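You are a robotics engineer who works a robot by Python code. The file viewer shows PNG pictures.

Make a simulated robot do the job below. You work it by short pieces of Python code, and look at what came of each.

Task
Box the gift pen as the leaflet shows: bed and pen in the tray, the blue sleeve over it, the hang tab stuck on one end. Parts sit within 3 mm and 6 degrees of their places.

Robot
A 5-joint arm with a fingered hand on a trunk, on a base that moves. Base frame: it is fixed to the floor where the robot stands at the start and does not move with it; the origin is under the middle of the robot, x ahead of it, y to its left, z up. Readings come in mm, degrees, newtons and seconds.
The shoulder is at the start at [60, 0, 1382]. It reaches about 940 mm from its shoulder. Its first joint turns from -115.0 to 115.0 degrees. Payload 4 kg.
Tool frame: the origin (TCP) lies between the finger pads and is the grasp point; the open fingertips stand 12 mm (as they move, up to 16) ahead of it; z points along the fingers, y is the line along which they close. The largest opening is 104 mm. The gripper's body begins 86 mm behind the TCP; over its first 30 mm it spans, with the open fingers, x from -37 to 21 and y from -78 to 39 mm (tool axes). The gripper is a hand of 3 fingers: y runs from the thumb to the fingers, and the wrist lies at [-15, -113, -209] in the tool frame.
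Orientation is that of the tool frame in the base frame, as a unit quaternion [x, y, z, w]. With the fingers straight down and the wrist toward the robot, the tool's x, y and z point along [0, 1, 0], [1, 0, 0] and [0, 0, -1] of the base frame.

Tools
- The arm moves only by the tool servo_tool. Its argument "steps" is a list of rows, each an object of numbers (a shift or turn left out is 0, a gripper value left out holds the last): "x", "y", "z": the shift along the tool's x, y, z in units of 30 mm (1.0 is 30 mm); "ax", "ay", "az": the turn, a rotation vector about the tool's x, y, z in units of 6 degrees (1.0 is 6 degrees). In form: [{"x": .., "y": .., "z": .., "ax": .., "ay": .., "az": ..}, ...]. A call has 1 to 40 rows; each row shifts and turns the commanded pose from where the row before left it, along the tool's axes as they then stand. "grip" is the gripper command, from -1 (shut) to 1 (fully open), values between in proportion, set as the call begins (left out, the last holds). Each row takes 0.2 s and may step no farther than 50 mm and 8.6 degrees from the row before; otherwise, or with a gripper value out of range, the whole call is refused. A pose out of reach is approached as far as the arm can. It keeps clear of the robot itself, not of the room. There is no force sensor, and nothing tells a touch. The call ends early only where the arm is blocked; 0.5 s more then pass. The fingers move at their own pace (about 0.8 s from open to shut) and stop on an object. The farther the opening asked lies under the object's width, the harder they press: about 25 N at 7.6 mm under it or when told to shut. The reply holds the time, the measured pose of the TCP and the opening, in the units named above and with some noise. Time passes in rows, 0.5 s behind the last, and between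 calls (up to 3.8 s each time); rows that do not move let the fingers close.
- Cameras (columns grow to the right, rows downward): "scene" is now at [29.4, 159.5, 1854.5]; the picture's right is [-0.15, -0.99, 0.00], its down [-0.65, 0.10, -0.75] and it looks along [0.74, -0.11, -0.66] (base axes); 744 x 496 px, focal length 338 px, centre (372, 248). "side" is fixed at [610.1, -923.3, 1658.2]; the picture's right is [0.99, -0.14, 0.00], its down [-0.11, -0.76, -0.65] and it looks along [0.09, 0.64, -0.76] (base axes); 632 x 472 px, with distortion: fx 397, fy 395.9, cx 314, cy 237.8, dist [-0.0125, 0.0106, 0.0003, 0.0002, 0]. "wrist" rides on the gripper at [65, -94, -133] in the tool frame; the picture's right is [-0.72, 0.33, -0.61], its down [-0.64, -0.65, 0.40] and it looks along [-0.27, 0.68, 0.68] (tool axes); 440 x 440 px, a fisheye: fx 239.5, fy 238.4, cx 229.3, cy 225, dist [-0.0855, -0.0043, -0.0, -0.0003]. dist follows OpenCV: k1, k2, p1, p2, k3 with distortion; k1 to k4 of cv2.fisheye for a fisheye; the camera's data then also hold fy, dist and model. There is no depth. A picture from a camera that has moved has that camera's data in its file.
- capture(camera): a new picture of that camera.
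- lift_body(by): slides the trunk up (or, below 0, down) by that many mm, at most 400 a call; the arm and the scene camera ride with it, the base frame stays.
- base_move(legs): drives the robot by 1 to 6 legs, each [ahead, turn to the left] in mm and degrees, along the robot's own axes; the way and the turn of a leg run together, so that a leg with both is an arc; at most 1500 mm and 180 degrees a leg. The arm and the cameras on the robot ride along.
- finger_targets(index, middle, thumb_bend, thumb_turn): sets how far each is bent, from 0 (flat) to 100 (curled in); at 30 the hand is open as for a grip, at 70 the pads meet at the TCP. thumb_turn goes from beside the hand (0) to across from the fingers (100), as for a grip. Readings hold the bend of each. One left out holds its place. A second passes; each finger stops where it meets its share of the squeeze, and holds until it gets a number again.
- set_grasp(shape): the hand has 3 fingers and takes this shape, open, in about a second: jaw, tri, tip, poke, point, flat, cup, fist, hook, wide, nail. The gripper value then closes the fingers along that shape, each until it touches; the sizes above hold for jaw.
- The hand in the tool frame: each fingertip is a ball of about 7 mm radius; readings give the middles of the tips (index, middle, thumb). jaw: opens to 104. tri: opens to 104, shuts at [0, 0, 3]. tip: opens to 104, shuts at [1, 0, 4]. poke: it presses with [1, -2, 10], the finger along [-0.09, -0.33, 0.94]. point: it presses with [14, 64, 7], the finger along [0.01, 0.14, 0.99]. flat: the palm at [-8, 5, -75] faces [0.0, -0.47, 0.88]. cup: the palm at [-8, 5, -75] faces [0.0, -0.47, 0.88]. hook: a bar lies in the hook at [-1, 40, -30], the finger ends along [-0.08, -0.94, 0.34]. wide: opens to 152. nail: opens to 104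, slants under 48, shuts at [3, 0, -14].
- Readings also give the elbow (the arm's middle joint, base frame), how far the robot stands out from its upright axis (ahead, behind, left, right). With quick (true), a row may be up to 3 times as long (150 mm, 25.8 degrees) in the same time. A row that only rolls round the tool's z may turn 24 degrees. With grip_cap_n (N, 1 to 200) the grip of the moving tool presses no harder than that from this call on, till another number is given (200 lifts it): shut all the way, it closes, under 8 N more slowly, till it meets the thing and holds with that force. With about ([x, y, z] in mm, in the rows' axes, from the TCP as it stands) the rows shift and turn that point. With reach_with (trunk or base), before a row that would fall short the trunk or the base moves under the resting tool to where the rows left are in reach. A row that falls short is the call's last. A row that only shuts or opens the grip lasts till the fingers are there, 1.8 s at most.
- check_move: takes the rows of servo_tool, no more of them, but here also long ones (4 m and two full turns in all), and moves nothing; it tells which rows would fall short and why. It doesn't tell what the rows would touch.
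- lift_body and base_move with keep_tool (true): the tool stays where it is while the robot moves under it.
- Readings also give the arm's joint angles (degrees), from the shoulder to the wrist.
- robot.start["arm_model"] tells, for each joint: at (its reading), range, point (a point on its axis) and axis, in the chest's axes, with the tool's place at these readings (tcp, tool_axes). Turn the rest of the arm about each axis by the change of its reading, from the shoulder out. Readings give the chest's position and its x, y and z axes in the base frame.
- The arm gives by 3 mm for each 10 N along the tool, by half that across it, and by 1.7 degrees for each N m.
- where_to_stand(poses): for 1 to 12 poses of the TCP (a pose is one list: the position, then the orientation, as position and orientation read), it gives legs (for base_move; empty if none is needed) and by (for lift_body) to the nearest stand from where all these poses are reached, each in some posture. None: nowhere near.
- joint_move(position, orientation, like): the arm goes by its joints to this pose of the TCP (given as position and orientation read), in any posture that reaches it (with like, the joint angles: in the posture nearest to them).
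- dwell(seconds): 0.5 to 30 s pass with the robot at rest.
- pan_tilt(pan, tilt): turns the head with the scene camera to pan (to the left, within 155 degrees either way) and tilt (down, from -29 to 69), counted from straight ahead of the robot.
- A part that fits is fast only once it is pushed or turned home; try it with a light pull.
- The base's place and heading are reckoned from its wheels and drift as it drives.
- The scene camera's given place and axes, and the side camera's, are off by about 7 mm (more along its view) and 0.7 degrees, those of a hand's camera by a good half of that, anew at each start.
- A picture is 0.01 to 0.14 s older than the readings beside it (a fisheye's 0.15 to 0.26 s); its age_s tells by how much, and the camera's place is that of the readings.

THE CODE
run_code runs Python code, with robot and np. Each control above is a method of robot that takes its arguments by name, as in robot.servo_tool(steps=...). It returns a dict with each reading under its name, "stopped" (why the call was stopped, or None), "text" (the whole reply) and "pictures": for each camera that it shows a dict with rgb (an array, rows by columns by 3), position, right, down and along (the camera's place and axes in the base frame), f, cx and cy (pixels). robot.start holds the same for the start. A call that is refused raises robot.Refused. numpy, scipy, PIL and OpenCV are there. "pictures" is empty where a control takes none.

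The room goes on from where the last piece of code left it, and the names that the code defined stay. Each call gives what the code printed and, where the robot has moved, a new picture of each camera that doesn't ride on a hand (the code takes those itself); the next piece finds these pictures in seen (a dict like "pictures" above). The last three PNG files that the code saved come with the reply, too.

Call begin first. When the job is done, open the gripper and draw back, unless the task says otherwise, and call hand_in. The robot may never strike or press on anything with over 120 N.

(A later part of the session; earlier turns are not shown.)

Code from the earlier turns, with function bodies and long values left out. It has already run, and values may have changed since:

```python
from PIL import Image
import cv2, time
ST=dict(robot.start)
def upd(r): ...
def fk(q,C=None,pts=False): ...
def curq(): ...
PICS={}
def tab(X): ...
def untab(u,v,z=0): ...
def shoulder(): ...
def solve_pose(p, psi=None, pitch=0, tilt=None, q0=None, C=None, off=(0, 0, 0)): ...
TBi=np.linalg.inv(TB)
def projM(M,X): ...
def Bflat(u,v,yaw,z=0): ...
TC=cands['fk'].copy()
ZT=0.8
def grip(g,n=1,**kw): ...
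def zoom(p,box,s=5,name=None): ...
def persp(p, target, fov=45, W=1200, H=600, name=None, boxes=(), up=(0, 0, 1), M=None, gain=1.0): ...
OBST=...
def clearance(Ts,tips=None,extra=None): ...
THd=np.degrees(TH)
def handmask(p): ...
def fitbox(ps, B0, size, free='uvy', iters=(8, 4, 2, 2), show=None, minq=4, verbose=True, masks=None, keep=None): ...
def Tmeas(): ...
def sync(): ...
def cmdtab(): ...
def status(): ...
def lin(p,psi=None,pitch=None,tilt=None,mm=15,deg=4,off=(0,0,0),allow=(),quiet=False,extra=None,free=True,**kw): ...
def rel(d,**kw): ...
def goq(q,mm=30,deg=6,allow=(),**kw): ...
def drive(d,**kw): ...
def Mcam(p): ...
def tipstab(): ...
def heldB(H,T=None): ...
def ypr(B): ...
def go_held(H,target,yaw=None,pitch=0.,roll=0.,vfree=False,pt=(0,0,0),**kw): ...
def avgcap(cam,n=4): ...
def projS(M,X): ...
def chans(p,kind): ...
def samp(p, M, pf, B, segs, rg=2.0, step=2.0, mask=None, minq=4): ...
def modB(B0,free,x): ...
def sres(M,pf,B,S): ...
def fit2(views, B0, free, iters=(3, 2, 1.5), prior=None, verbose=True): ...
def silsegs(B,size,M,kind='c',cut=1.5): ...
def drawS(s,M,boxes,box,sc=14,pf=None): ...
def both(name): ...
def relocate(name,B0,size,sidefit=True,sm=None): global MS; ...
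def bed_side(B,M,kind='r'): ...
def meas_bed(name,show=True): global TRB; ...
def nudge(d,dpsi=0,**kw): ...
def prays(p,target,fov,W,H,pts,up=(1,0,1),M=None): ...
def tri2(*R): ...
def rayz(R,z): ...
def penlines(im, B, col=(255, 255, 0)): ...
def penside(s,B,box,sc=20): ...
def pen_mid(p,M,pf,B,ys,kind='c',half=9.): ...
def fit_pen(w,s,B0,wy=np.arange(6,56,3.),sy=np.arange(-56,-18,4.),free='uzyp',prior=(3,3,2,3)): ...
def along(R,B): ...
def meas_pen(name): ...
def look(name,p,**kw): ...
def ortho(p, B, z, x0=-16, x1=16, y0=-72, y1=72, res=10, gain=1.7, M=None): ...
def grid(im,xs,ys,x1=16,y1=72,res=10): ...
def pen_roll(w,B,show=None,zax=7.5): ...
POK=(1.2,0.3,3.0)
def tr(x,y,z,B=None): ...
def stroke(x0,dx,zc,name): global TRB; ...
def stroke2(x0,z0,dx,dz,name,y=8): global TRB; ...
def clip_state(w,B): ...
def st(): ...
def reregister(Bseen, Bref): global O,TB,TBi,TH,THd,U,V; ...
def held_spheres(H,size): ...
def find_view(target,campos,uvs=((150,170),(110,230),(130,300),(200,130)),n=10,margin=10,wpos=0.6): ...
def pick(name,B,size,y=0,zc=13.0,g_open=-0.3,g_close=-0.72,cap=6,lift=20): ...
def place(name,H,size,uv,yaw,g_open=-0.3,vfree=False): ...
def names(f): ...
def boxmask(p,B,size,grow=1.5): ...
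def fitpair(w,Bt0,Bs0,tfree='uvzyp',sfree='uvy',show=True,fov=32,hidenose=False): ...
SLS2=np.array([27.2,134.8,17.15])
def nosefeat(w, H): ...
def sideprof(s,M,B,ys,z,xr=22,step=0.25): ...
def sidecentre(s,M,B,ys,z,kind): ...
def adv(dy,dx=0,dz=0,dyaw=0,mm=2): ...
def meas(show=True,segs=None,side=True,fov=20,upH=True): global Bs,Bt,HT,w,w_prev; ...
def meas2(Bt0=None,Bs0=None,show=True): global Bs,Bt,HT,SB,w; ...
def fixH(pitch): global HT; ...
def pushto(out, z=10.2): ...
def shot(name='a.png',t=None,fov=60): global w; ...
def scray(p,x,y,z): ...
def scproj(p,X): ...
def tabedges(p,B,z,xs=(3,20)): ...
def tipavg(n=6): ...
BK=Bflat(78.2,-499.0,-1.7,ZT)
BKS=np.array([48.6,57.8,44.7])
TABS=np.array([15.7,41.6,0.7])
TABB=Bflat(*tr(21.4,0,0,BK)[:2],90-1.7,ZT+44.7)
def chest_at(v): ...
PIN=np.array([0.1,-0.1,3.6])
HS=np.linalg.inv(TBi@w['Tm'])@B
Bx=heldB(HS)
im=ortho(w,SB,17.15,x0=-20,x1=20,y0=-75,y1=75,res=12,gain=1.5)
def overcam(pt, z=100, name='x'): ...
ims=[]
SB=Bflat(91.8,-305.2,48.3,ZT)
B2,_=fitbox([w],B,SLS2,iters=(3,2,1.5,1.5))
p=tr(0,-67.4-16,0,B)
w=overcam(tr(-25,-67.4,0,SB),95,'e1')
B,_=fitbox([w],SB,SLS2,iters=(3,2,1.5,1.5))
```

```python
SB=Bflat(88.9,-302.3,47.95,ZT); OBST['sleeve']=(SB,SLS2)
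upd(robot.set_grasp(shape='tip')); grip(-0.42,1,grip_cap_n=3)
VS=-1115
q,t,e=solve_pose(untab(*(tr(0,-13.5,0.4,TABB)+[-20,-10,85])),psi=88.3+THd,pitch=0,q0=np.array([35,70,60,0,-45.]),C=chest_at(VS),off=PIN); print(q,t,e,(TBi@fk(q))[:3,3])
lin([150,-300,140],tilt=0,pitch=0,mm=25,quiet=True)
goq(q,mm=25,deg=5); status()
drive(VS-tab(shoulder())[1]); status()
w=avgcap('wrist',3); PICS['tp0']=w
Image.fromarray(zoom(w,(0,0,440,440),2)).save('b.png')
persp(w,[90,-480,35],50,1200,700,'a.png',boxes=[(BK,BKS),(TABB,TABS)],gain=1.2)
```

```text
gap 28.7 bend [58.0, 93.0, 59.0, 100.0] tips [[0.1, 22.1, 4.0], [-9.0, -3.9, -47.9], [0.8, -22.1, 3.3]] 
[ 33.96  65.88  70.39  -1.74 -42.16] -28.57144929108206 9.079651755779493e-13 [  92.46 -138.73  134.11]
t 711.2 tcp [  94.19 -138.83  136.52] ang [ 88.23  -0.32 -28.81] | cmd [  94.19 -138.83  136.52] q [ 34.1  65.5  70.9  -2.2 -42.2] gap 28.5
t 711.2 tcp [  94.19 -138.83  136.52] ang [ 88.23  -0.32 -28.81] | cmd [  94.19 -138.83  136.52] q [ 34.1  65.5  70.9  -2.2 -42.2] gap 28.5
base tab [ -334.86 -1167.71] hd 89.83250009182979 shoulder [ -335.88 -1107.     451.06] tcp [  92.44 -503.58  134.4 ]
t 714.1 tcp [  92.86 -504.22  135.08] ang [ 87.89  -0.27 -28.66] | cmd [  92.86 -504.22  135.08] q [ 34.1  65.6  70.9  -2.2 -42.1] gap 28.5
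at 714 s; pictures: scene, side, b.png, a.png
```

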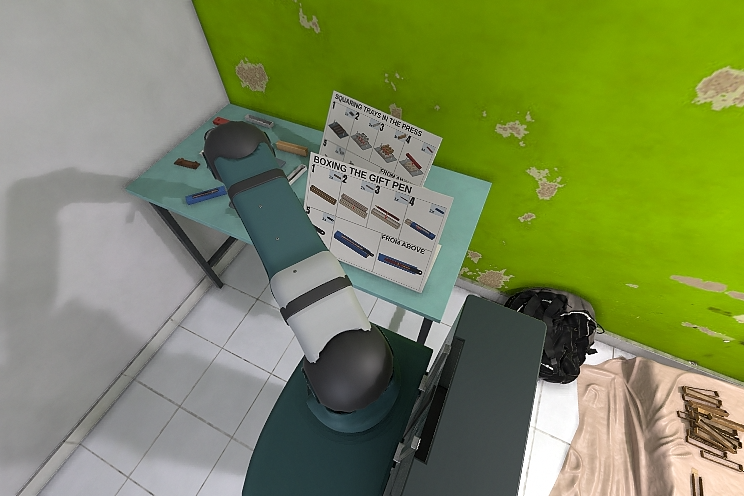

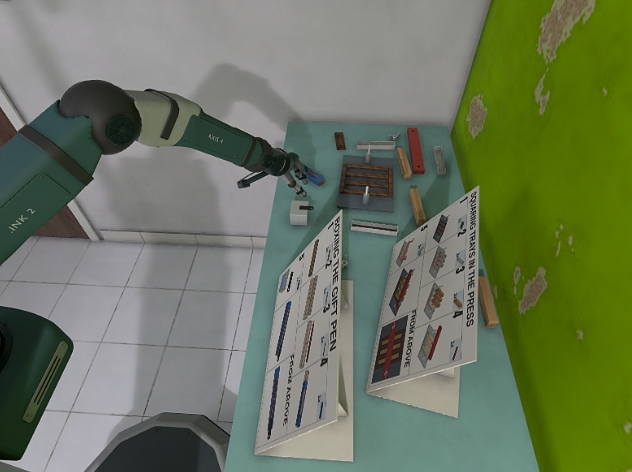

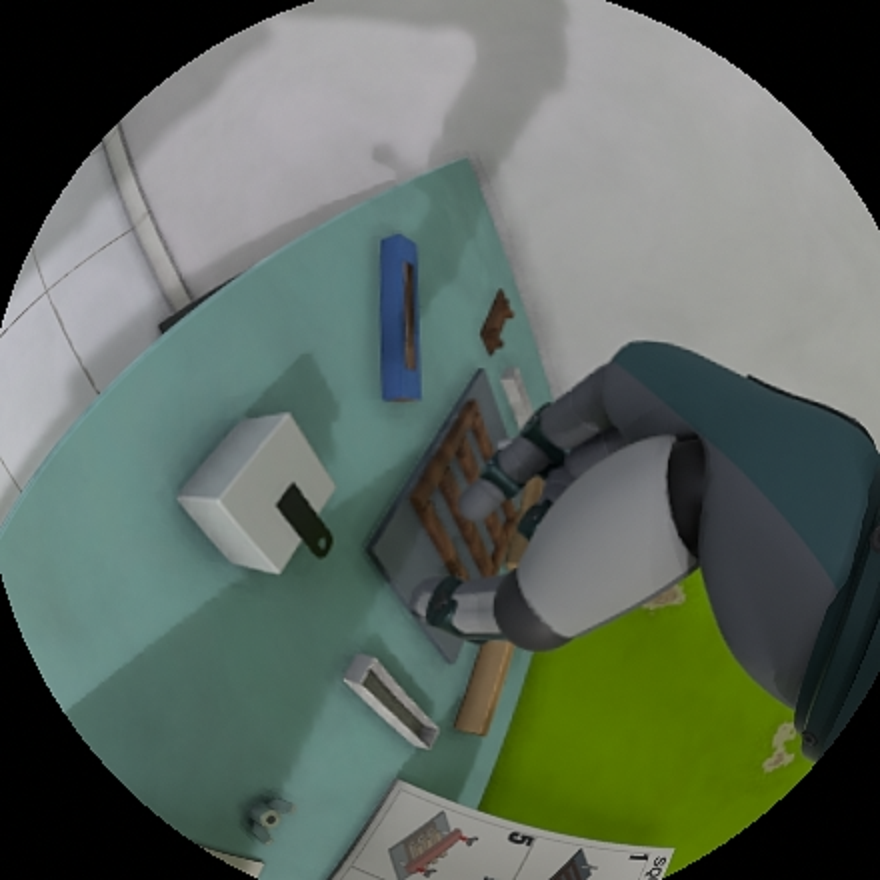

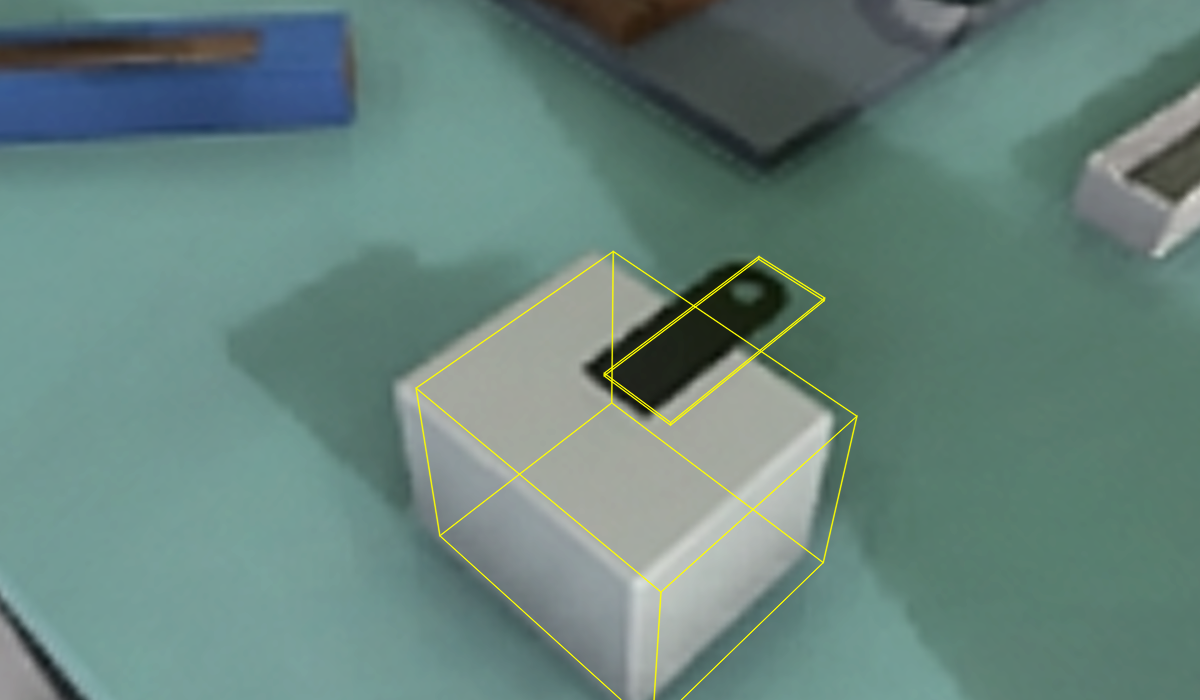

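```python
def tabsegs(z=0.35,hole=True):
    hw,hl=7.85,20.8; S=[((-hw,hl-1.5,z),(-hw,-hl+7,z),'l',(1,0,0),-1),((hw,hl-1.5,z),(hw,-hl+7,z),'l',(-1,0,0),-1),((-hw+1.5,hl,z),(hw-1.5,hl,z),'l',(0,-1,0),-1)]
    r=6.6; pts=[(-(hw-r)-r*np.cos(t),-hl+r-r*np.sin(t),z) for t in np.radians([0,22.5,45,67.5,90])]+[((hw-r)+r*np.cos(t),-hl+r-r*np.sin(t),z) for t in np.radians([90,67.5,45,22.5,0])]
    for p,q in zip(pts[:-1],pts[1:]):
        m=(np.array(p)+q)/2; d=np.array([0,-hl+r,z])-m; S.append((p,q,'l',tuple(d/np.linalg.norm(d)),-1))
    return S
TBSEG=tabsegs()
def drawtab(p,B,fov=30,W=900,H=600,gain=1.3,tgt=None,tips=False,outline=True):
    im=persp(p,B[:3,3] if tgt is None else tgt,fov,W,H,gain=gain)
    if outline:
        for sg in TBSEG:
            c=persp.pj(np.array([sg[0],sg[1]])@B[:3,:3].T+B[:3,3]); cv2.line(im,tuple((c[0]*16).astype(int)),tuple((c[1]*16).astype(int)),(255,255,0),1,cv2.LINE_AA,4)
    if tips:
        T=TBi@p['Tm']; t=np.array(p['st']['fingertips'])@T[:3,:3].T+T[:3,3]
        for i,r in((0,7),(2,8)):
            c=persp.pj(t[i])[0]; cv2.circle(im,tuple(c.astype(int)),int(r*persp.last[4]/np.linalg.norm(t[i]-persp.last[0])),(255,0,0),1,cv2.LINE_AA)
    return im
Bn,_=fitbox([w],BK,BKS,iters=(6,4,2,2)); reregister(Bn,BK); sync()
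views=[w]
for i,d in enumerate([(-35,25,45),(25,-25,45),(0,0,40)]):
    views.append(look('tp%d'%(i+1),tr(0,-13.5,0.4,TABB)+d,psi=88.3,pitch=0,off=PIN))
for p in views: fit2([(p,Mcam(p),projM,TBSEG,handmask(p),.3)],TABB,'uvy',iters=(4,2,1.5),verbose=False); 
Bs_=[fit2([(p,Mcam(p),projM,TBSEG,handmask(p),.3)],TABB,'uvy',iters=(4,2,1.5),verbose=False) for p in views]
for B in Bs_: print(B[:3,3],ypr(B))
Ball=fit2([(p,Mcam(p),projM,TBSEG,handmask(p),.5) for p in views],TABB,'uvzy',iters=(4,3,2),verbose=False); print('all',Ball[:3,3],ypr(Ball))
for p,B in zip(views,Bs_):
    B2=fit2([(p,Mcam(p),projM,TBSEG,handmask(p),.3)],B,'uvzy',iters=(2,1.5),verbose=False); print('own scale',B2[:3,3])
Image.fromarray(np.concatenate([np.concatenate([drawtab(p,B,24,700,450) for p,B in zip(views[i:i+2],Bs_[i:i+2])],1) for i in(0,2)],0)).save('a.png')
```

```text
fit [  76.82 -495.36    0.8 ] yaw,pitch,roll [-1.67  0.    0.  ] size [48.6 57.8 44.7] n 128 med|e| 0.29
frame moved [-1.38  3.64  0.  ] 0.03371490312525235
t 715.3 tcp [  77.27 -473.2    96.23] ang [ 88.44  -0.03 -26.31] | cmd [  76.93 -474.05   95.2 ] q [ 31.6  74.2  59.4   2.1 -39.4] gap 28.5
t 717.2 tcp [ 134.2  -525.32   93.99] ang [ 88.42   0.05 -33.07] | cmd [ 135.54 -525.03   93.98] q [ 37.1  72.3  66.2  -6.5 -47.3] gap 28.5
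t 718.4 tcp [ 112.47 -500.63   89.8 ] ang [ 88.3   -0.05 -30.01] | cmd [ 111.66 -500.07   89.25] q [ 34.8  74.2  61.8  -2.3 -43.8] gap 28.5
[  98.93 -499.57   45.5 ] [87.93  0.    0.  ]
[ 100.8 -498.    45.5] [88.24  0.    0.  ]
[ 100.02 -499.35   45.5 ] [87.83  0.    0.  ]
[ 100.29 -499.32   45.5 ] [88.12  0.    0.  ]
all [  99.53 -499.92   46.31] [88.09  0.    0.  ]
own scale [  97.99 -500.31   46.82]
own scale [  98.28 -499.22   48.14]
own scale [  98.57 -501.24   47.53]
own scale [  98.64 -500.74   47.43]
at 719 s; pictures: scene, side, a.png
```

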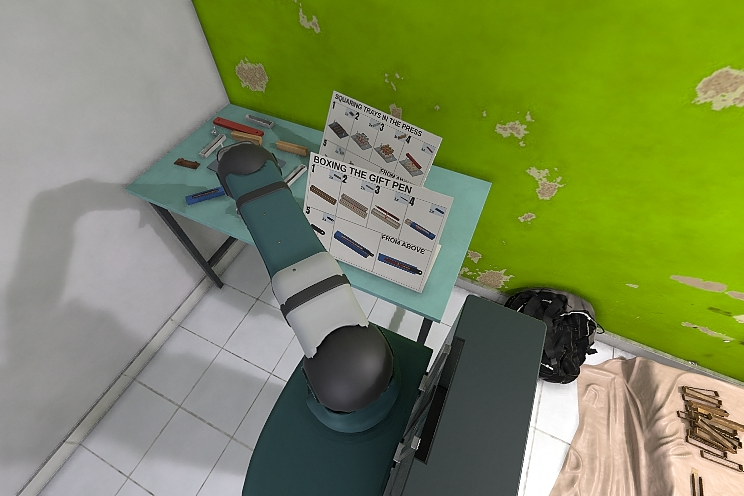

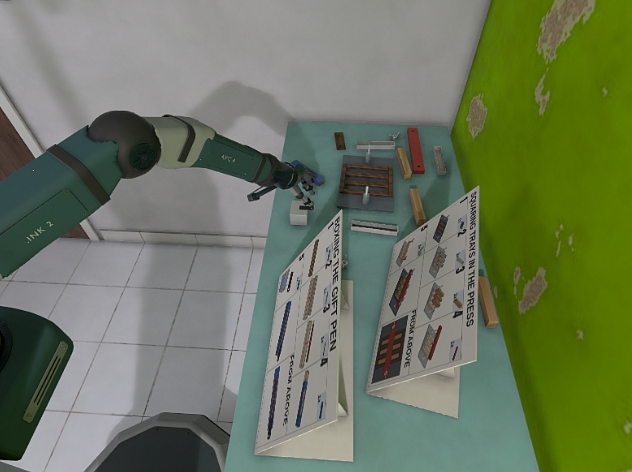

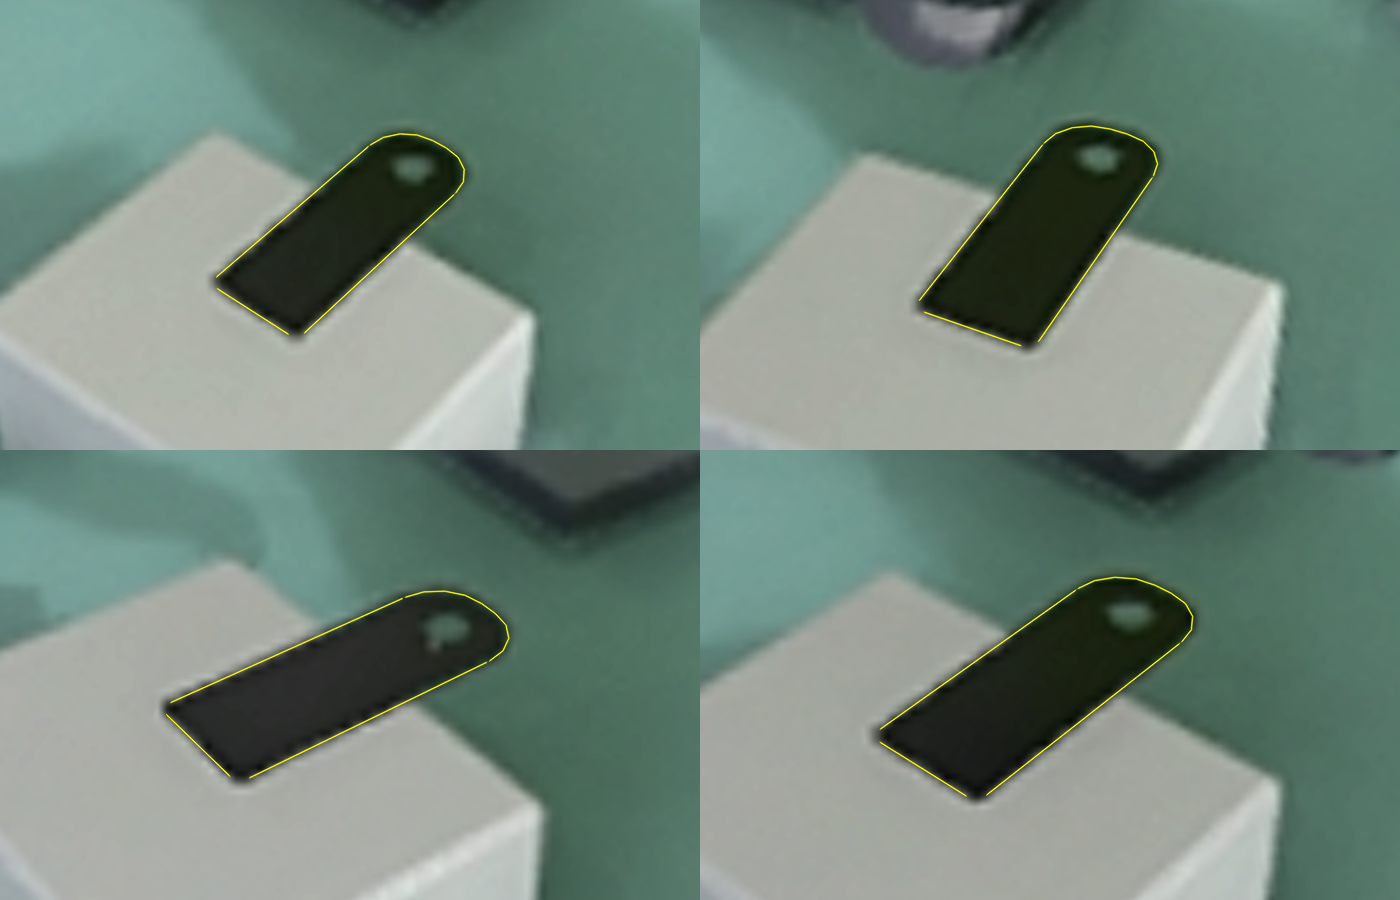

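```python
def tabsil(B,M,hw=7.85,hl=20.8,th=0.7):
    c=(np.linalg.inv(B)@M[:,3])[:3]; out=[]
    for p,q,k,d,sg in tabsegs(0):
        p=np.array(p)*[hw/7.85,hl/20.8,1]; q=np.array(q)*[hw/7.85,hl/20.8,1]
        far=((c-p)[:2]@np.array(d)[:2])>0; z=np.array([0,0,th if far else 0.]); out.append((p+z,q+z,k,d,sg))
    return out
def fittab(ps,B0,free='uvy',iters=(3,2,1.5),masks=None,prior=None,verbose=False):
    return fit2([(p,Mcam(p),projM,tabsil(B0,Mcam(p)),handmask(p) if masks is None else masks[i],.3) for i,p in enumerate(ps)],B0,free,iters=iters,verbose=verbose,prior=prior)
for k in ('tb1','j1','k1','k2','r3','tp0','tp1','tp2','tp3'):
    p=PICS[k]; B=fittab([p],TABB,'uvy',iters=(5,3,2)); B2=fittab([p],B,'uvzy',iters=(2,1.5)); print(k,B[:3,3],'own scale z',B2[2,3].round(2),'cam h',(Mcam(p)[2,3]-45.5).round())
TABB=Bflat(99.8,-499.7,88.1,46.0); OBST['tab']=(TABB,TABS)
w=look('tp4',tr(0,-13.8,0.4,TABB)+[0,0,14],psi=88.1,pitch=0,off=PIN,allow=('tab',))
B=fittab([w],TABB); B2=fittab([w],B,'uvzy'); print(B[:3,3],ypr(B),B2[:3,3]); print((tipstab()-B[:3,3])@B[:3,:3])
Image.fromarray(drawtab(w,B,32,1200,800,tips=True,tgt=tr(0,-10,5,B))).save('a.png')
```

```text
tb1 [ 103.17 -499.75   45.5 ] own scale z 46.54 cam h 156.0
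j1 [ 102.55 -500.29   45.5 ] own scale z 47.25 cam h 189.0
k1 [ 102.95 -499.56   45.5 ] own scale z 46.0 cam h 226.0
k2 [ 102.44 -498.65   45.5 ] own scale z 47.33 cam h 231.0
r3 [ 100.49 -503.89   45.5 ] own scale z 46.1 cam h 196.0
tp0 [  98.98 -499.57   45.5 ] own scale z 44.1 cam h 168.0
tp1 [ 101.  -498.    45.5] own scale z 45.77 cam h 134.0
tp2 [ 100.08 -499.29   45.5 ] own scale z 45.23 cam h 118.0
tp3 [ 100.37 -499.31   45.5 ] own scale z 44.97 cam h 120.0
t 720.0 tcp [ 112.39 -498.77   63.49] ang [ 88.22   0.07 -29.7 ] | cmd [ 112.   -499.76   63.56] q [ 34.7  78.2  58.   -2.2 -43.5] gap 28.5
[  99.38 -499.29   46.  ] [88.14  0.    0.  ] [ 100.5  -498.31   44.93]
[[ 22.97 -14.86  13.8 ]
 [ -3.35   2.62  62.93]
 [-21.23 -14.03  14.18]]
at 720 s; pictures: scene, side, a.png
```

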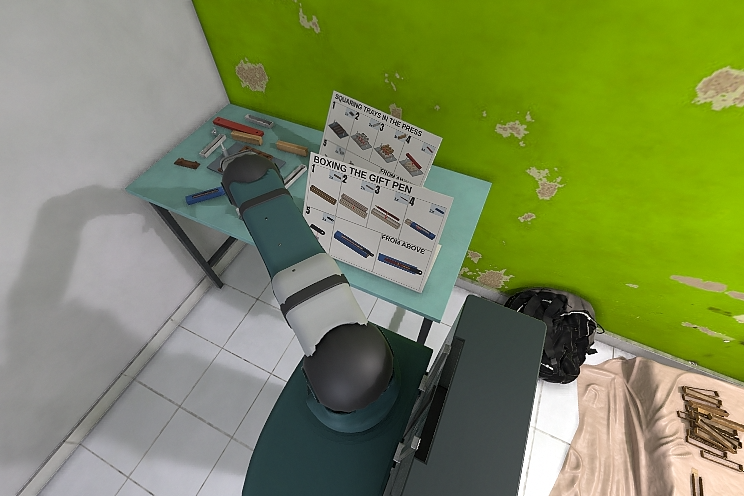

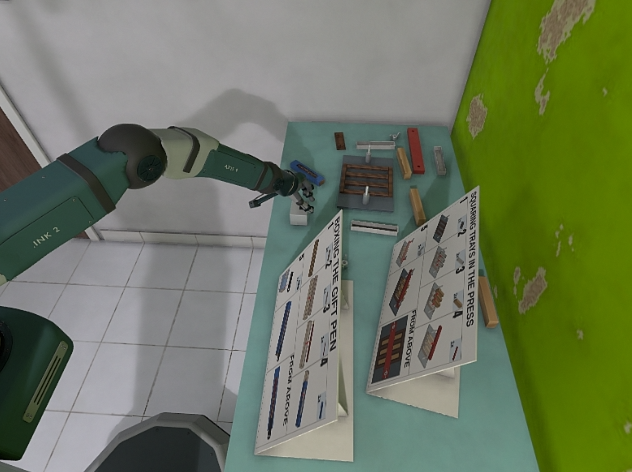

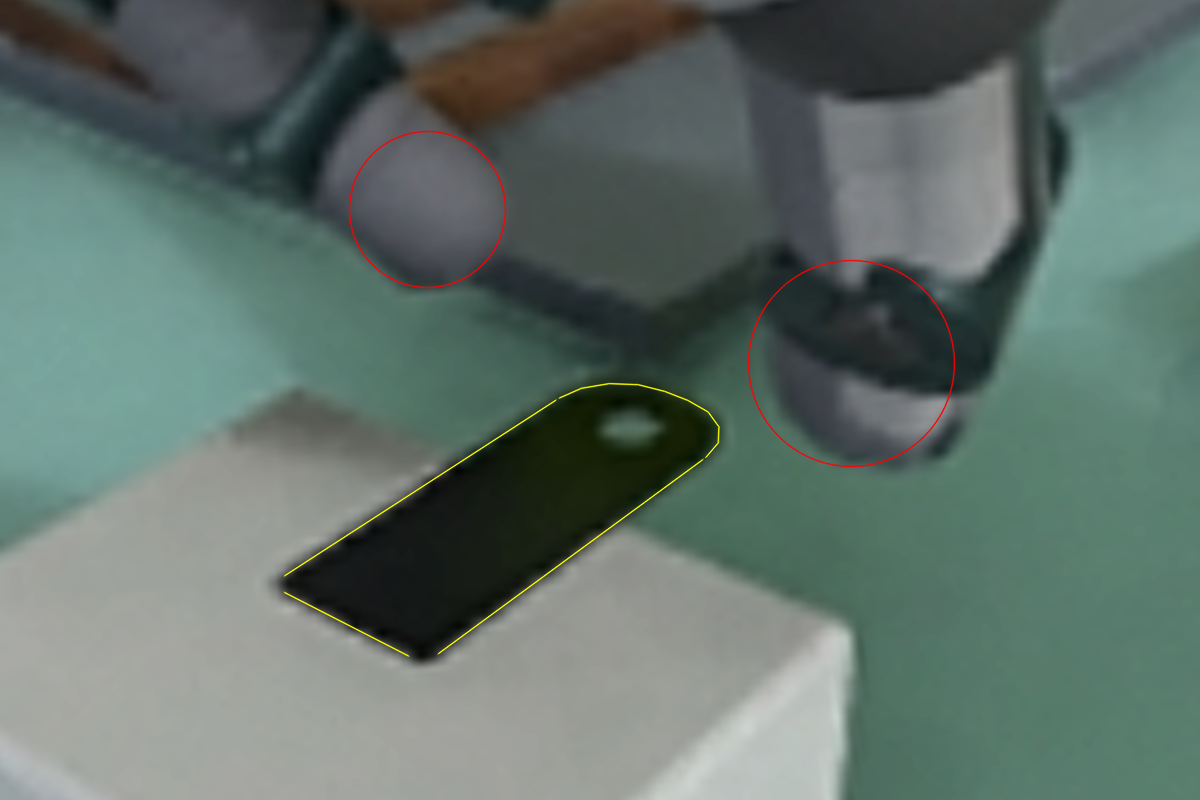

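```python
TABB=Bflat(100.1,-499.0,88.1,45.5); OBST['tab']=(TABB,TABS)
lin(tr(0,-13.0,5,TABB),psi=88.1,pitch=0,off=PIN,mm=3,allow=('tab','block'))
lin(tr(0,-13.0,0.5,TABB),psi=88.1,pitch=0,off=PIN,mm=1.5,allow=('tab','block'))
print({k:round(v,1) for k,v in clearance([Tmeas()]).items() if v<30})
Ts=[];tp=[]
for i in range(4): upd(robot.dwell(seconds=0.5)); Ts.append(Tmeas()); tp.append(ST['fingertips'])
w=avgcap('wrist',4); w['Tm']=w['Tm'].copy(); w['Tm'][:3,3]=np.mean([T[:3,3] for T in Ts],0); w['st']['fingertips']=np.mean(tp,0); PICS['tp5']=w
B=fittab([w],TABB); B2=fittab([w],B,'uvzy'); print(B[:3,3],ypr(B),B2[:3,3]); T=TBi@w['Tm']; tt=np.mean(tp,0)@T[:3,:3].T+T[:3,3]; print((tt-B[:3,3])@B[:3,:3])
Image.fromarray(drawtab(w,B,32,1200,800,tips=True,tgt=tr(0,-10,5,B))).save('a.png')
s=avgcap('side',4); Image.fromarray(zoom(s,(280,175,335,230),14)).save('b.png')
```

```text
t 721.5 tcp [ 111.95 -499.27   53.45] ang [ 88.29   0.15 -29.75] | cmd [ 111.51 -499.27   53.63] q [ 34.7  79.8  56.6  -2.4 -43.6] gap 28.5
t 722.5 tcp [ 111.51 -499.07   48.41] ang [ 88.25   0.18 -29.67] | cmd [ 111.43 -499.23   49.03] q [ 34.7  80.6  56.   -2.5 -43.5] gap 28.5
{'block': 1.7, 'tab': 5.8}
[  99.78 -498.61   45.5 ] [88.04  0.    0.  ] [ 100.37 -498.06   44.99]
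[[ 22.   -13.57  -0.54]
 [ -4.31   3.83  48.62]
 [-22.21 -12.77  -0.14]]
at 725 s; pictures: scene, side, a.png, b.png
```

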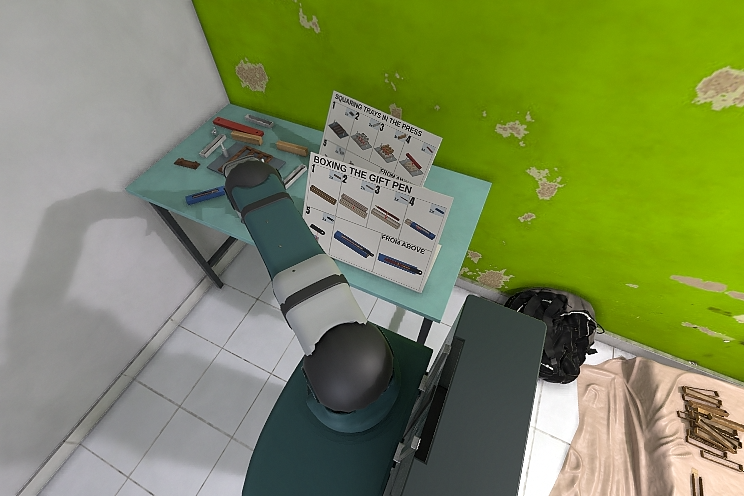

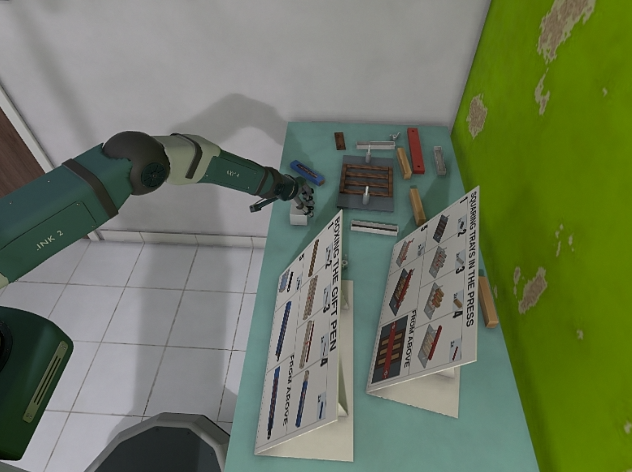

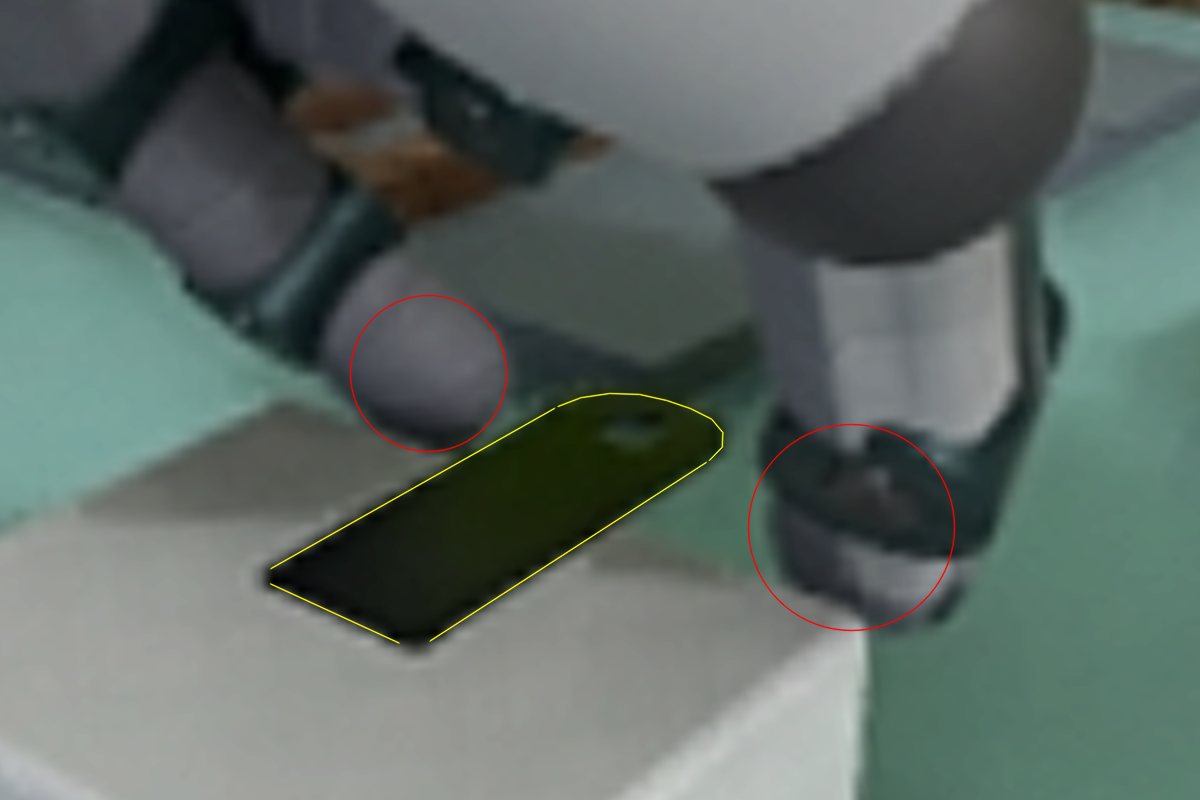

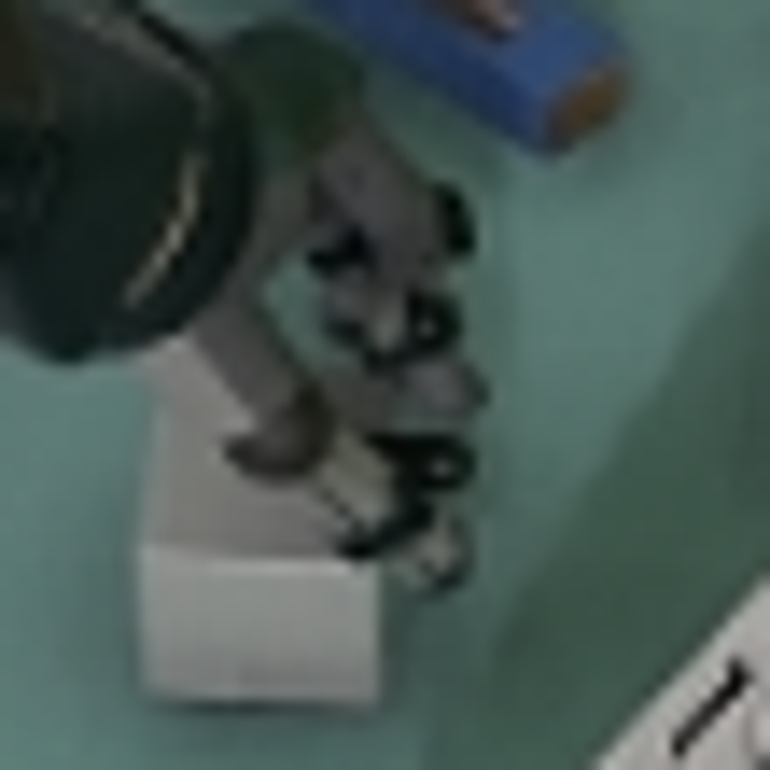

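```python
rel([0,0,0.7],mm=1,allow=('tab','block'),free=False,quiet=True)
w0=avgcap('wrist',2)
grip(-0.77,1,grip_cap_n=3)
t,g=tipavg(3); print(t[0],t[2],'dist',np.linalg.norm(t[0]-t[2]).round(1),'gap',g)
w=avgcap('wrist',4); PICS['tp6']=w
B=fittab([w],TABB); print(B[:3,3],ypr(B)); print((tipstab()-B[:3,3])@B[:3,:3])
Image.fromarray(np.concatenate([drawtab(w0,TABB,28,950,700,tgt=tr(0,-8,3,TABB),outline=False),drawtab(w,B,28,950,700,tgt=tr(0,-8,3,TABB))],1)).save('a.png')
```

```text
gap 14.7 bend [65.0, 94.0, 65.0, 100.0] tips [[0.4, 14.0, 4.0], [-8.8, -3.0, -49.3], [0.2, -13.8, 3.3]] 
[ 0.4 14.   4. ] [  0.2 -13.8   3.3] dist 27.8 gap 14.699999999999998
[ 100.73 -498.58   45.5 ] [87.56  0.    0.  ]
[[ 13.55 -12.08   0.31]
 [ -3.55   7.19  53.59]
 [-14.25 -12.23   1.08]]
at 728 s; pictures: scene, side, a.png
```

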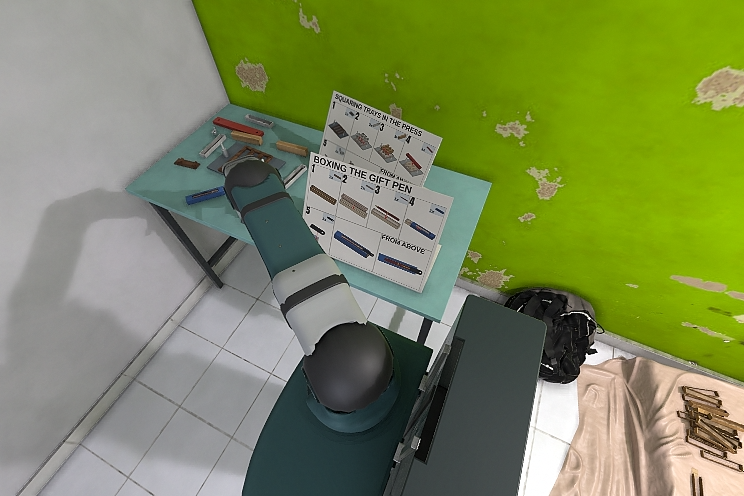

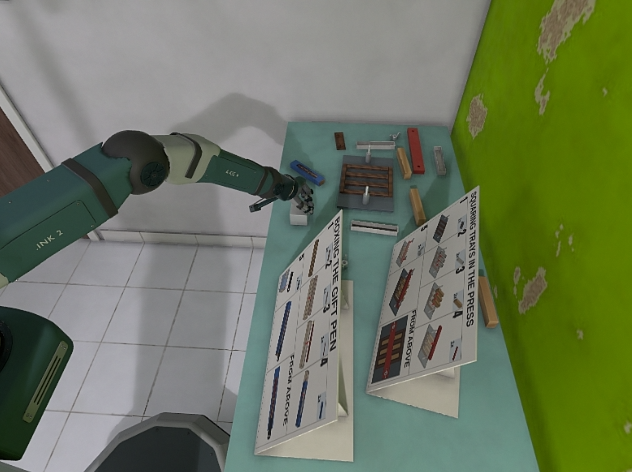

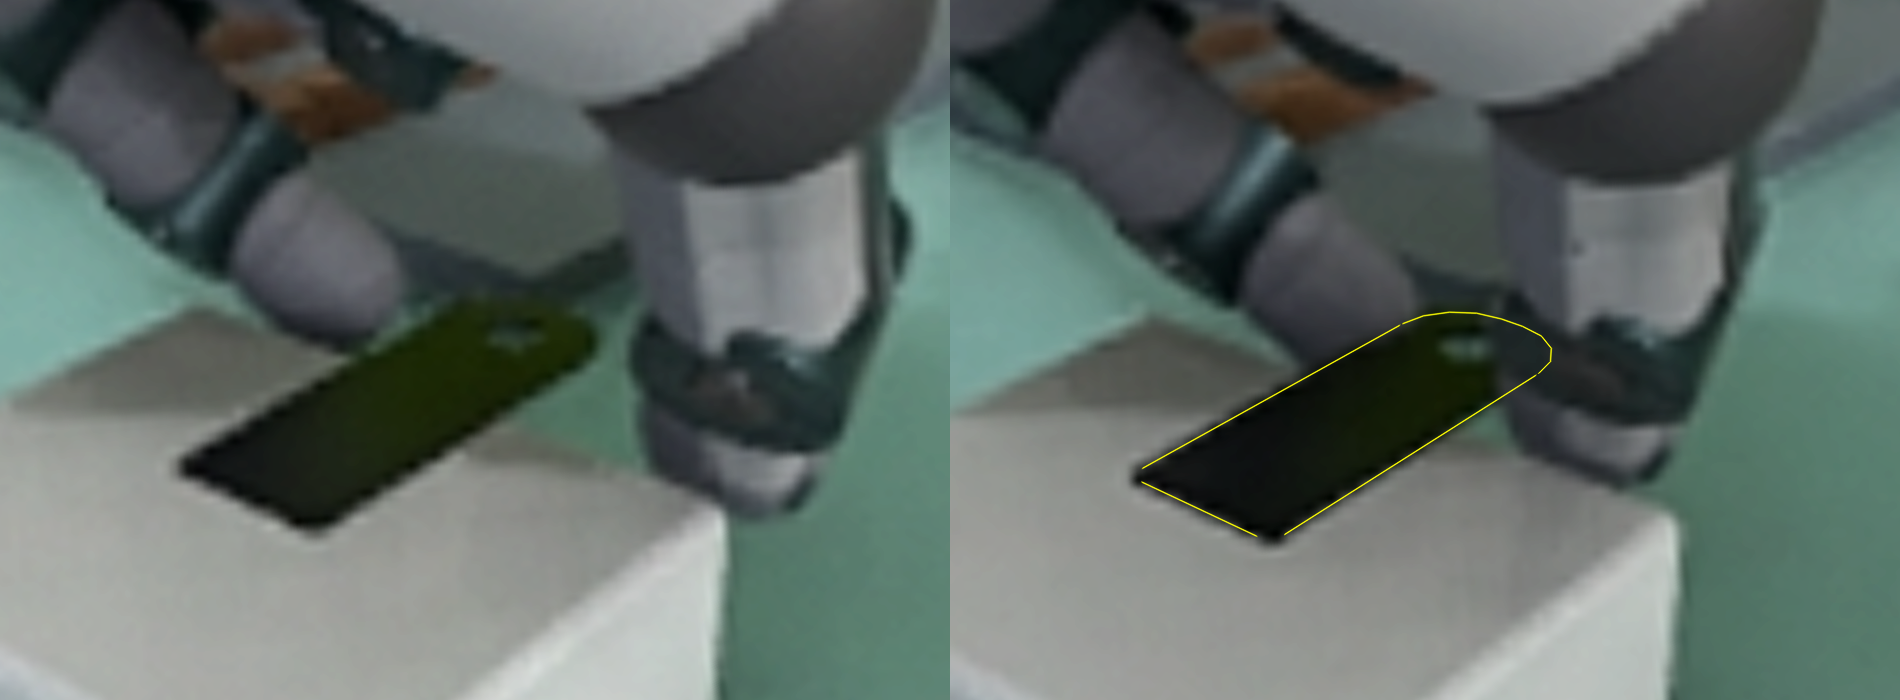

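```python
HB=np.linalg.inv(TBi@w['Tm'])@B; w0=w
rel([0,0,3],mm=1,allow=('tab','block'),free=False)
w=avgcap('wrist',4); Bh=heldB(HB,TBi@w['Tm'])
Image.fromarray(np.concatenate([drawtab(w0,B,28,950,700,tgt=tr(0,-8,3,TABB)),drawtab(w,Bh,28,950,700,tgt=tr(0,-8,3,TABB))],1)).save('a.png'); print(ST['fingertips'])
```

```text
t 728.6 tcp [ 111.43 -499.59   52.31] ang [ 88.22   0.08 -29.66] | cmd [ 111.43 -499.23   52.73] q [ 34.7  79.8  56.8  -2.6 -43.5] gap 15.1
[[0.4, 14.0, 4.0], [-9.0, -3.0, -51.9], [0.2, -13.8, 3.3]]
at 729 s; pictures: scene, side, a.png
```

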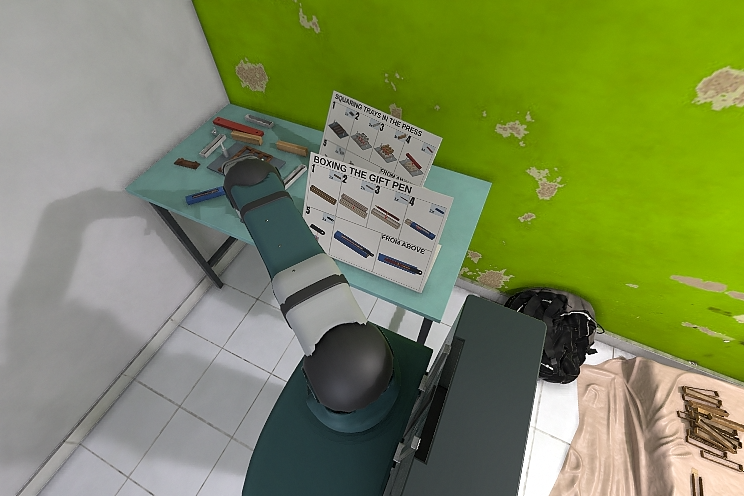

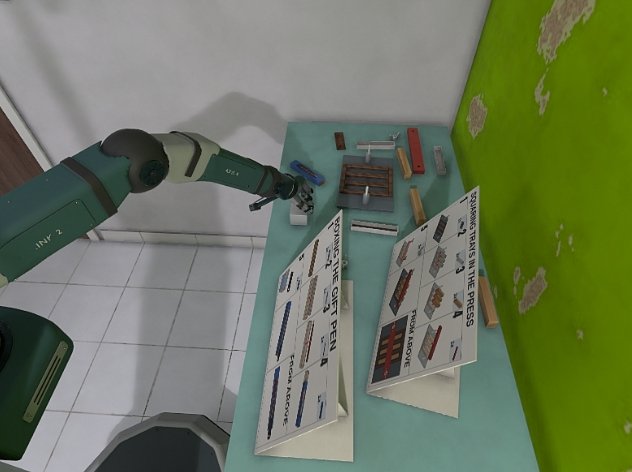

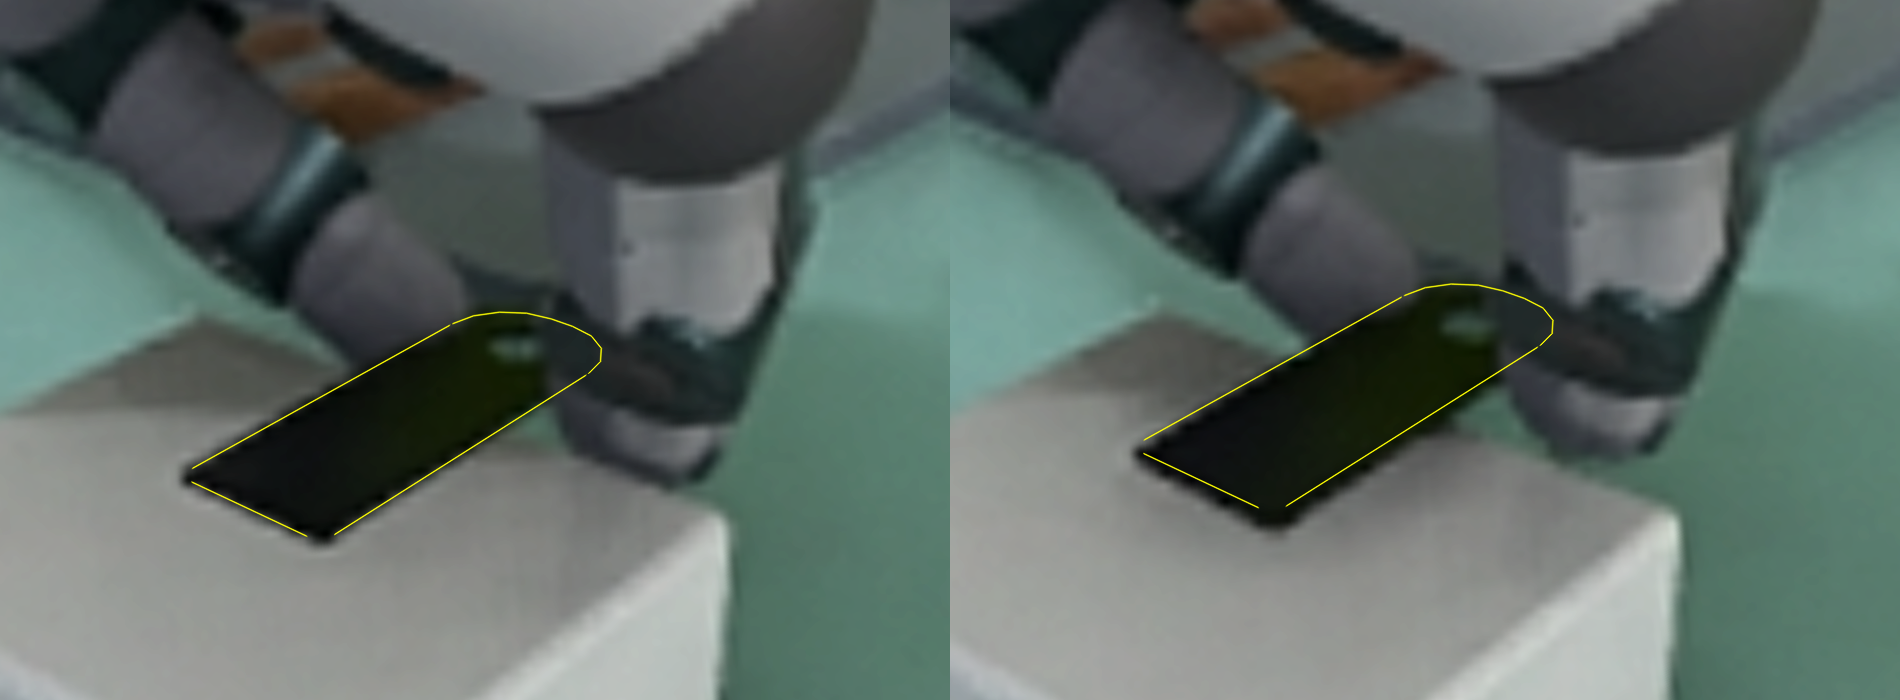

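```python
def tipmask(p):
    m=np.zeros((440,440),np.uint8); t=np.array(p['st']['fingertips'])
    for i,r,up in((0,7.5,[0,6,-16]),(2,8,[0,-8,-22])):
        for s in np.linspace(0,1.5,7):
            c=t[i]+np.array(up)*s; uv=projM(TC,c[None])[0]; cv2.circle(m,(int(uv[0]+.5),int(uv[1]+.5)),int((r+(s>0)*1.)*240/np.linalg.norm(c-TC[:3,3])+1.5),1,-1)
    return m>0
def tabhand(p,H,free='uvzypr',verbose=True):
    Bh=heldB(H,TBi@p['Tm']); B=fittab([p],Bh,free,iters=(3,2,1.5),masks=[tipmask(p)],prior=dict(u=.5,v=.5,z=.7,y=2,p=5,r=8))
    D=np.linalg.inv(Bh)@B
    if verbose: print('in-hand change',D[:3,3],ypr(D),'abs',B[:3,3],ypr(B))
    return B
tabhand(w0,HB); B=tabhand(w,HB); ims=[drawtab(w,B,22,950,600)]
for i in range(2):
    upd(robot.dwell(seconds=1.0)); w=avgcap('wrist',4); B=tabhand(w,HB)
ims.append(drawtab(w,B,22,950,600)); Image.fromarray(np.concatenate(ims,1)).save('a.png'); print(ST['fingertips'],ST['finger_gap'])
```

```text
in-hand change [-0.08 -0.08  0.13] [-0.27 -0.56  0.2 ] abs [ 100.8  -498.66   45.63] [87.29 -0.56  0.2 ]
in-hand change [-0.13  0.17 -0.64] [ 0.46 -1.15 -3.38] abs [ 100.67 -498.79   47.66] [88.02 -1.19 -3.44]
in-hand change [ 0.01 -0.01  0.08] [ 0.04 -2.38 -7.01] abs [ 100.86 -498.7    48.39] [87.59 -2.42 -7.07]
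in-hand change [ 0.   -0.03  0.13] [-0.18 -1.86 -6.84] abs [ 100.88 -498.71   48.44] [87.38 -1.9  -6.89]
[[0.3, 13.0, 4.2], [-8.2, -3.9, -47.1], [0.2, -13.8, 3.3]] 11.9
at 731 s; pictures: scene, side, a.png
```

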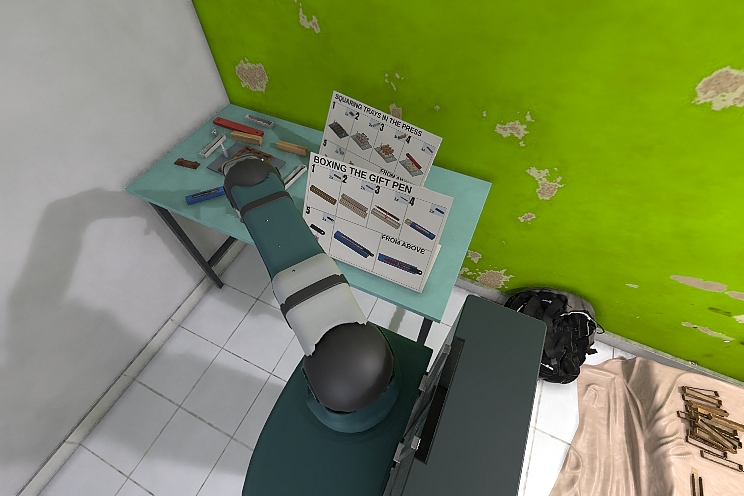

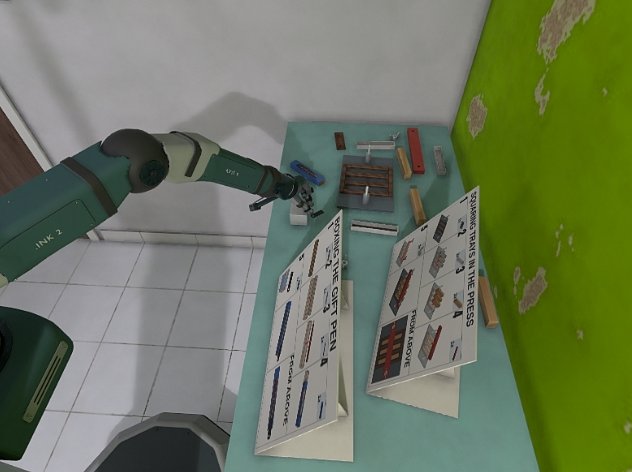

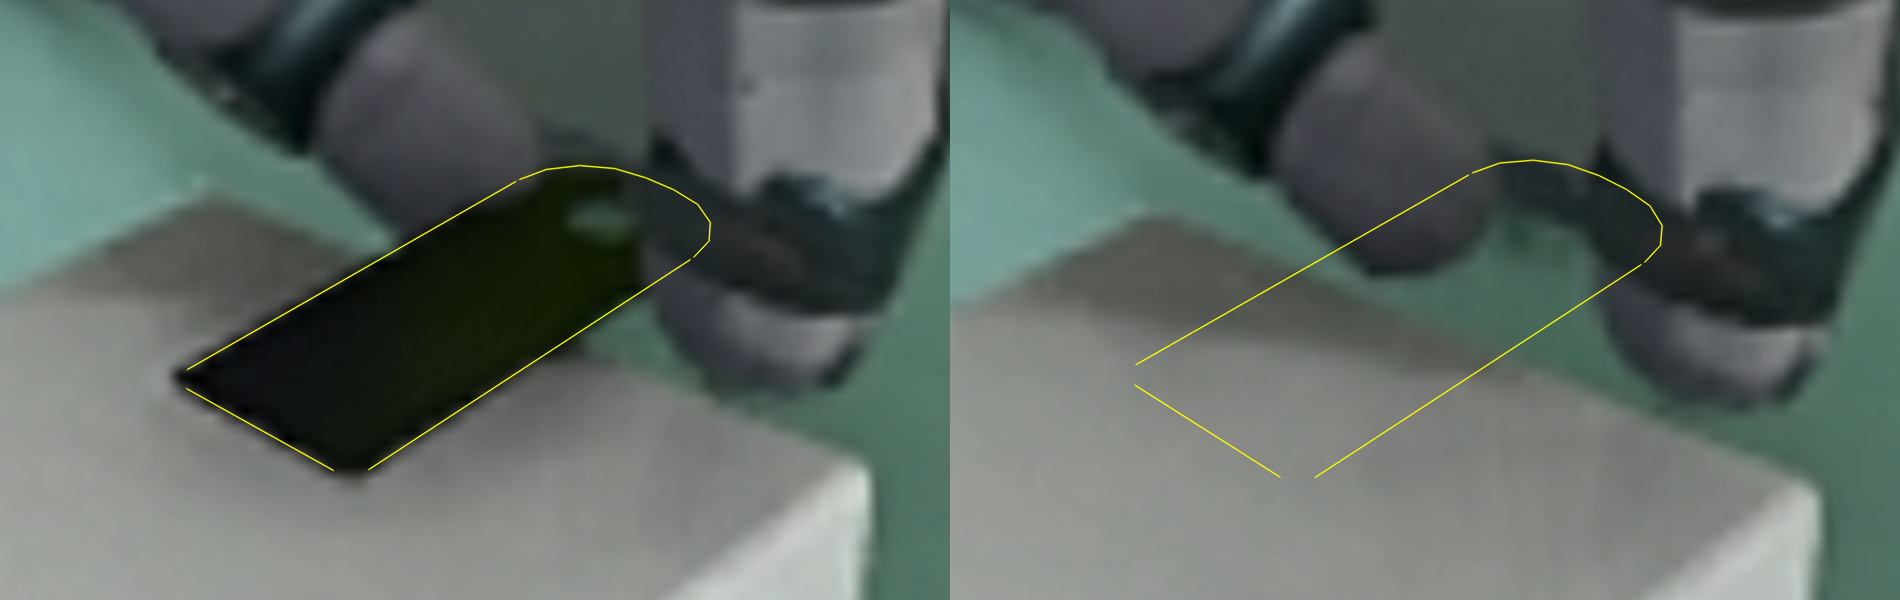

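```python
del OBST['tab']
rel([0,0,45],mm=8,allow=('block',),quiet=True); grip(-0.3,1)
w=look('f1',[170,-490,95],psi=75,pitch=0)
Image.fromarray(zoom(w,(0,0,440,440),2)).save('b.png')
s=avgcap('side',4); Image.fromarray(zoom(s,(280,175,345,240),12)).save('c.png')
persp(w,[135,-520,0],40,1200,800,'a.png',gain=1.5)
```

```text
gap 33.8 bend [55.0, 93.0, 57.0, 100.0] tips [[0.1, 24.7, 3.7], [-8.2, -3.9, -47.1], [-0.4, -25.8, 2.6]] 
t 734.9 tcp [ 169.29 -491.82   93.87] ang [ 74.87   0.16 -19.21] | cmd [ 169.86 -490.36   94.77] q [ 38.4  87.8  29.6  21.7 -30.2] gap 33.8
at 735 s; pictures: scene, side, b.png, c.png, a.png
```

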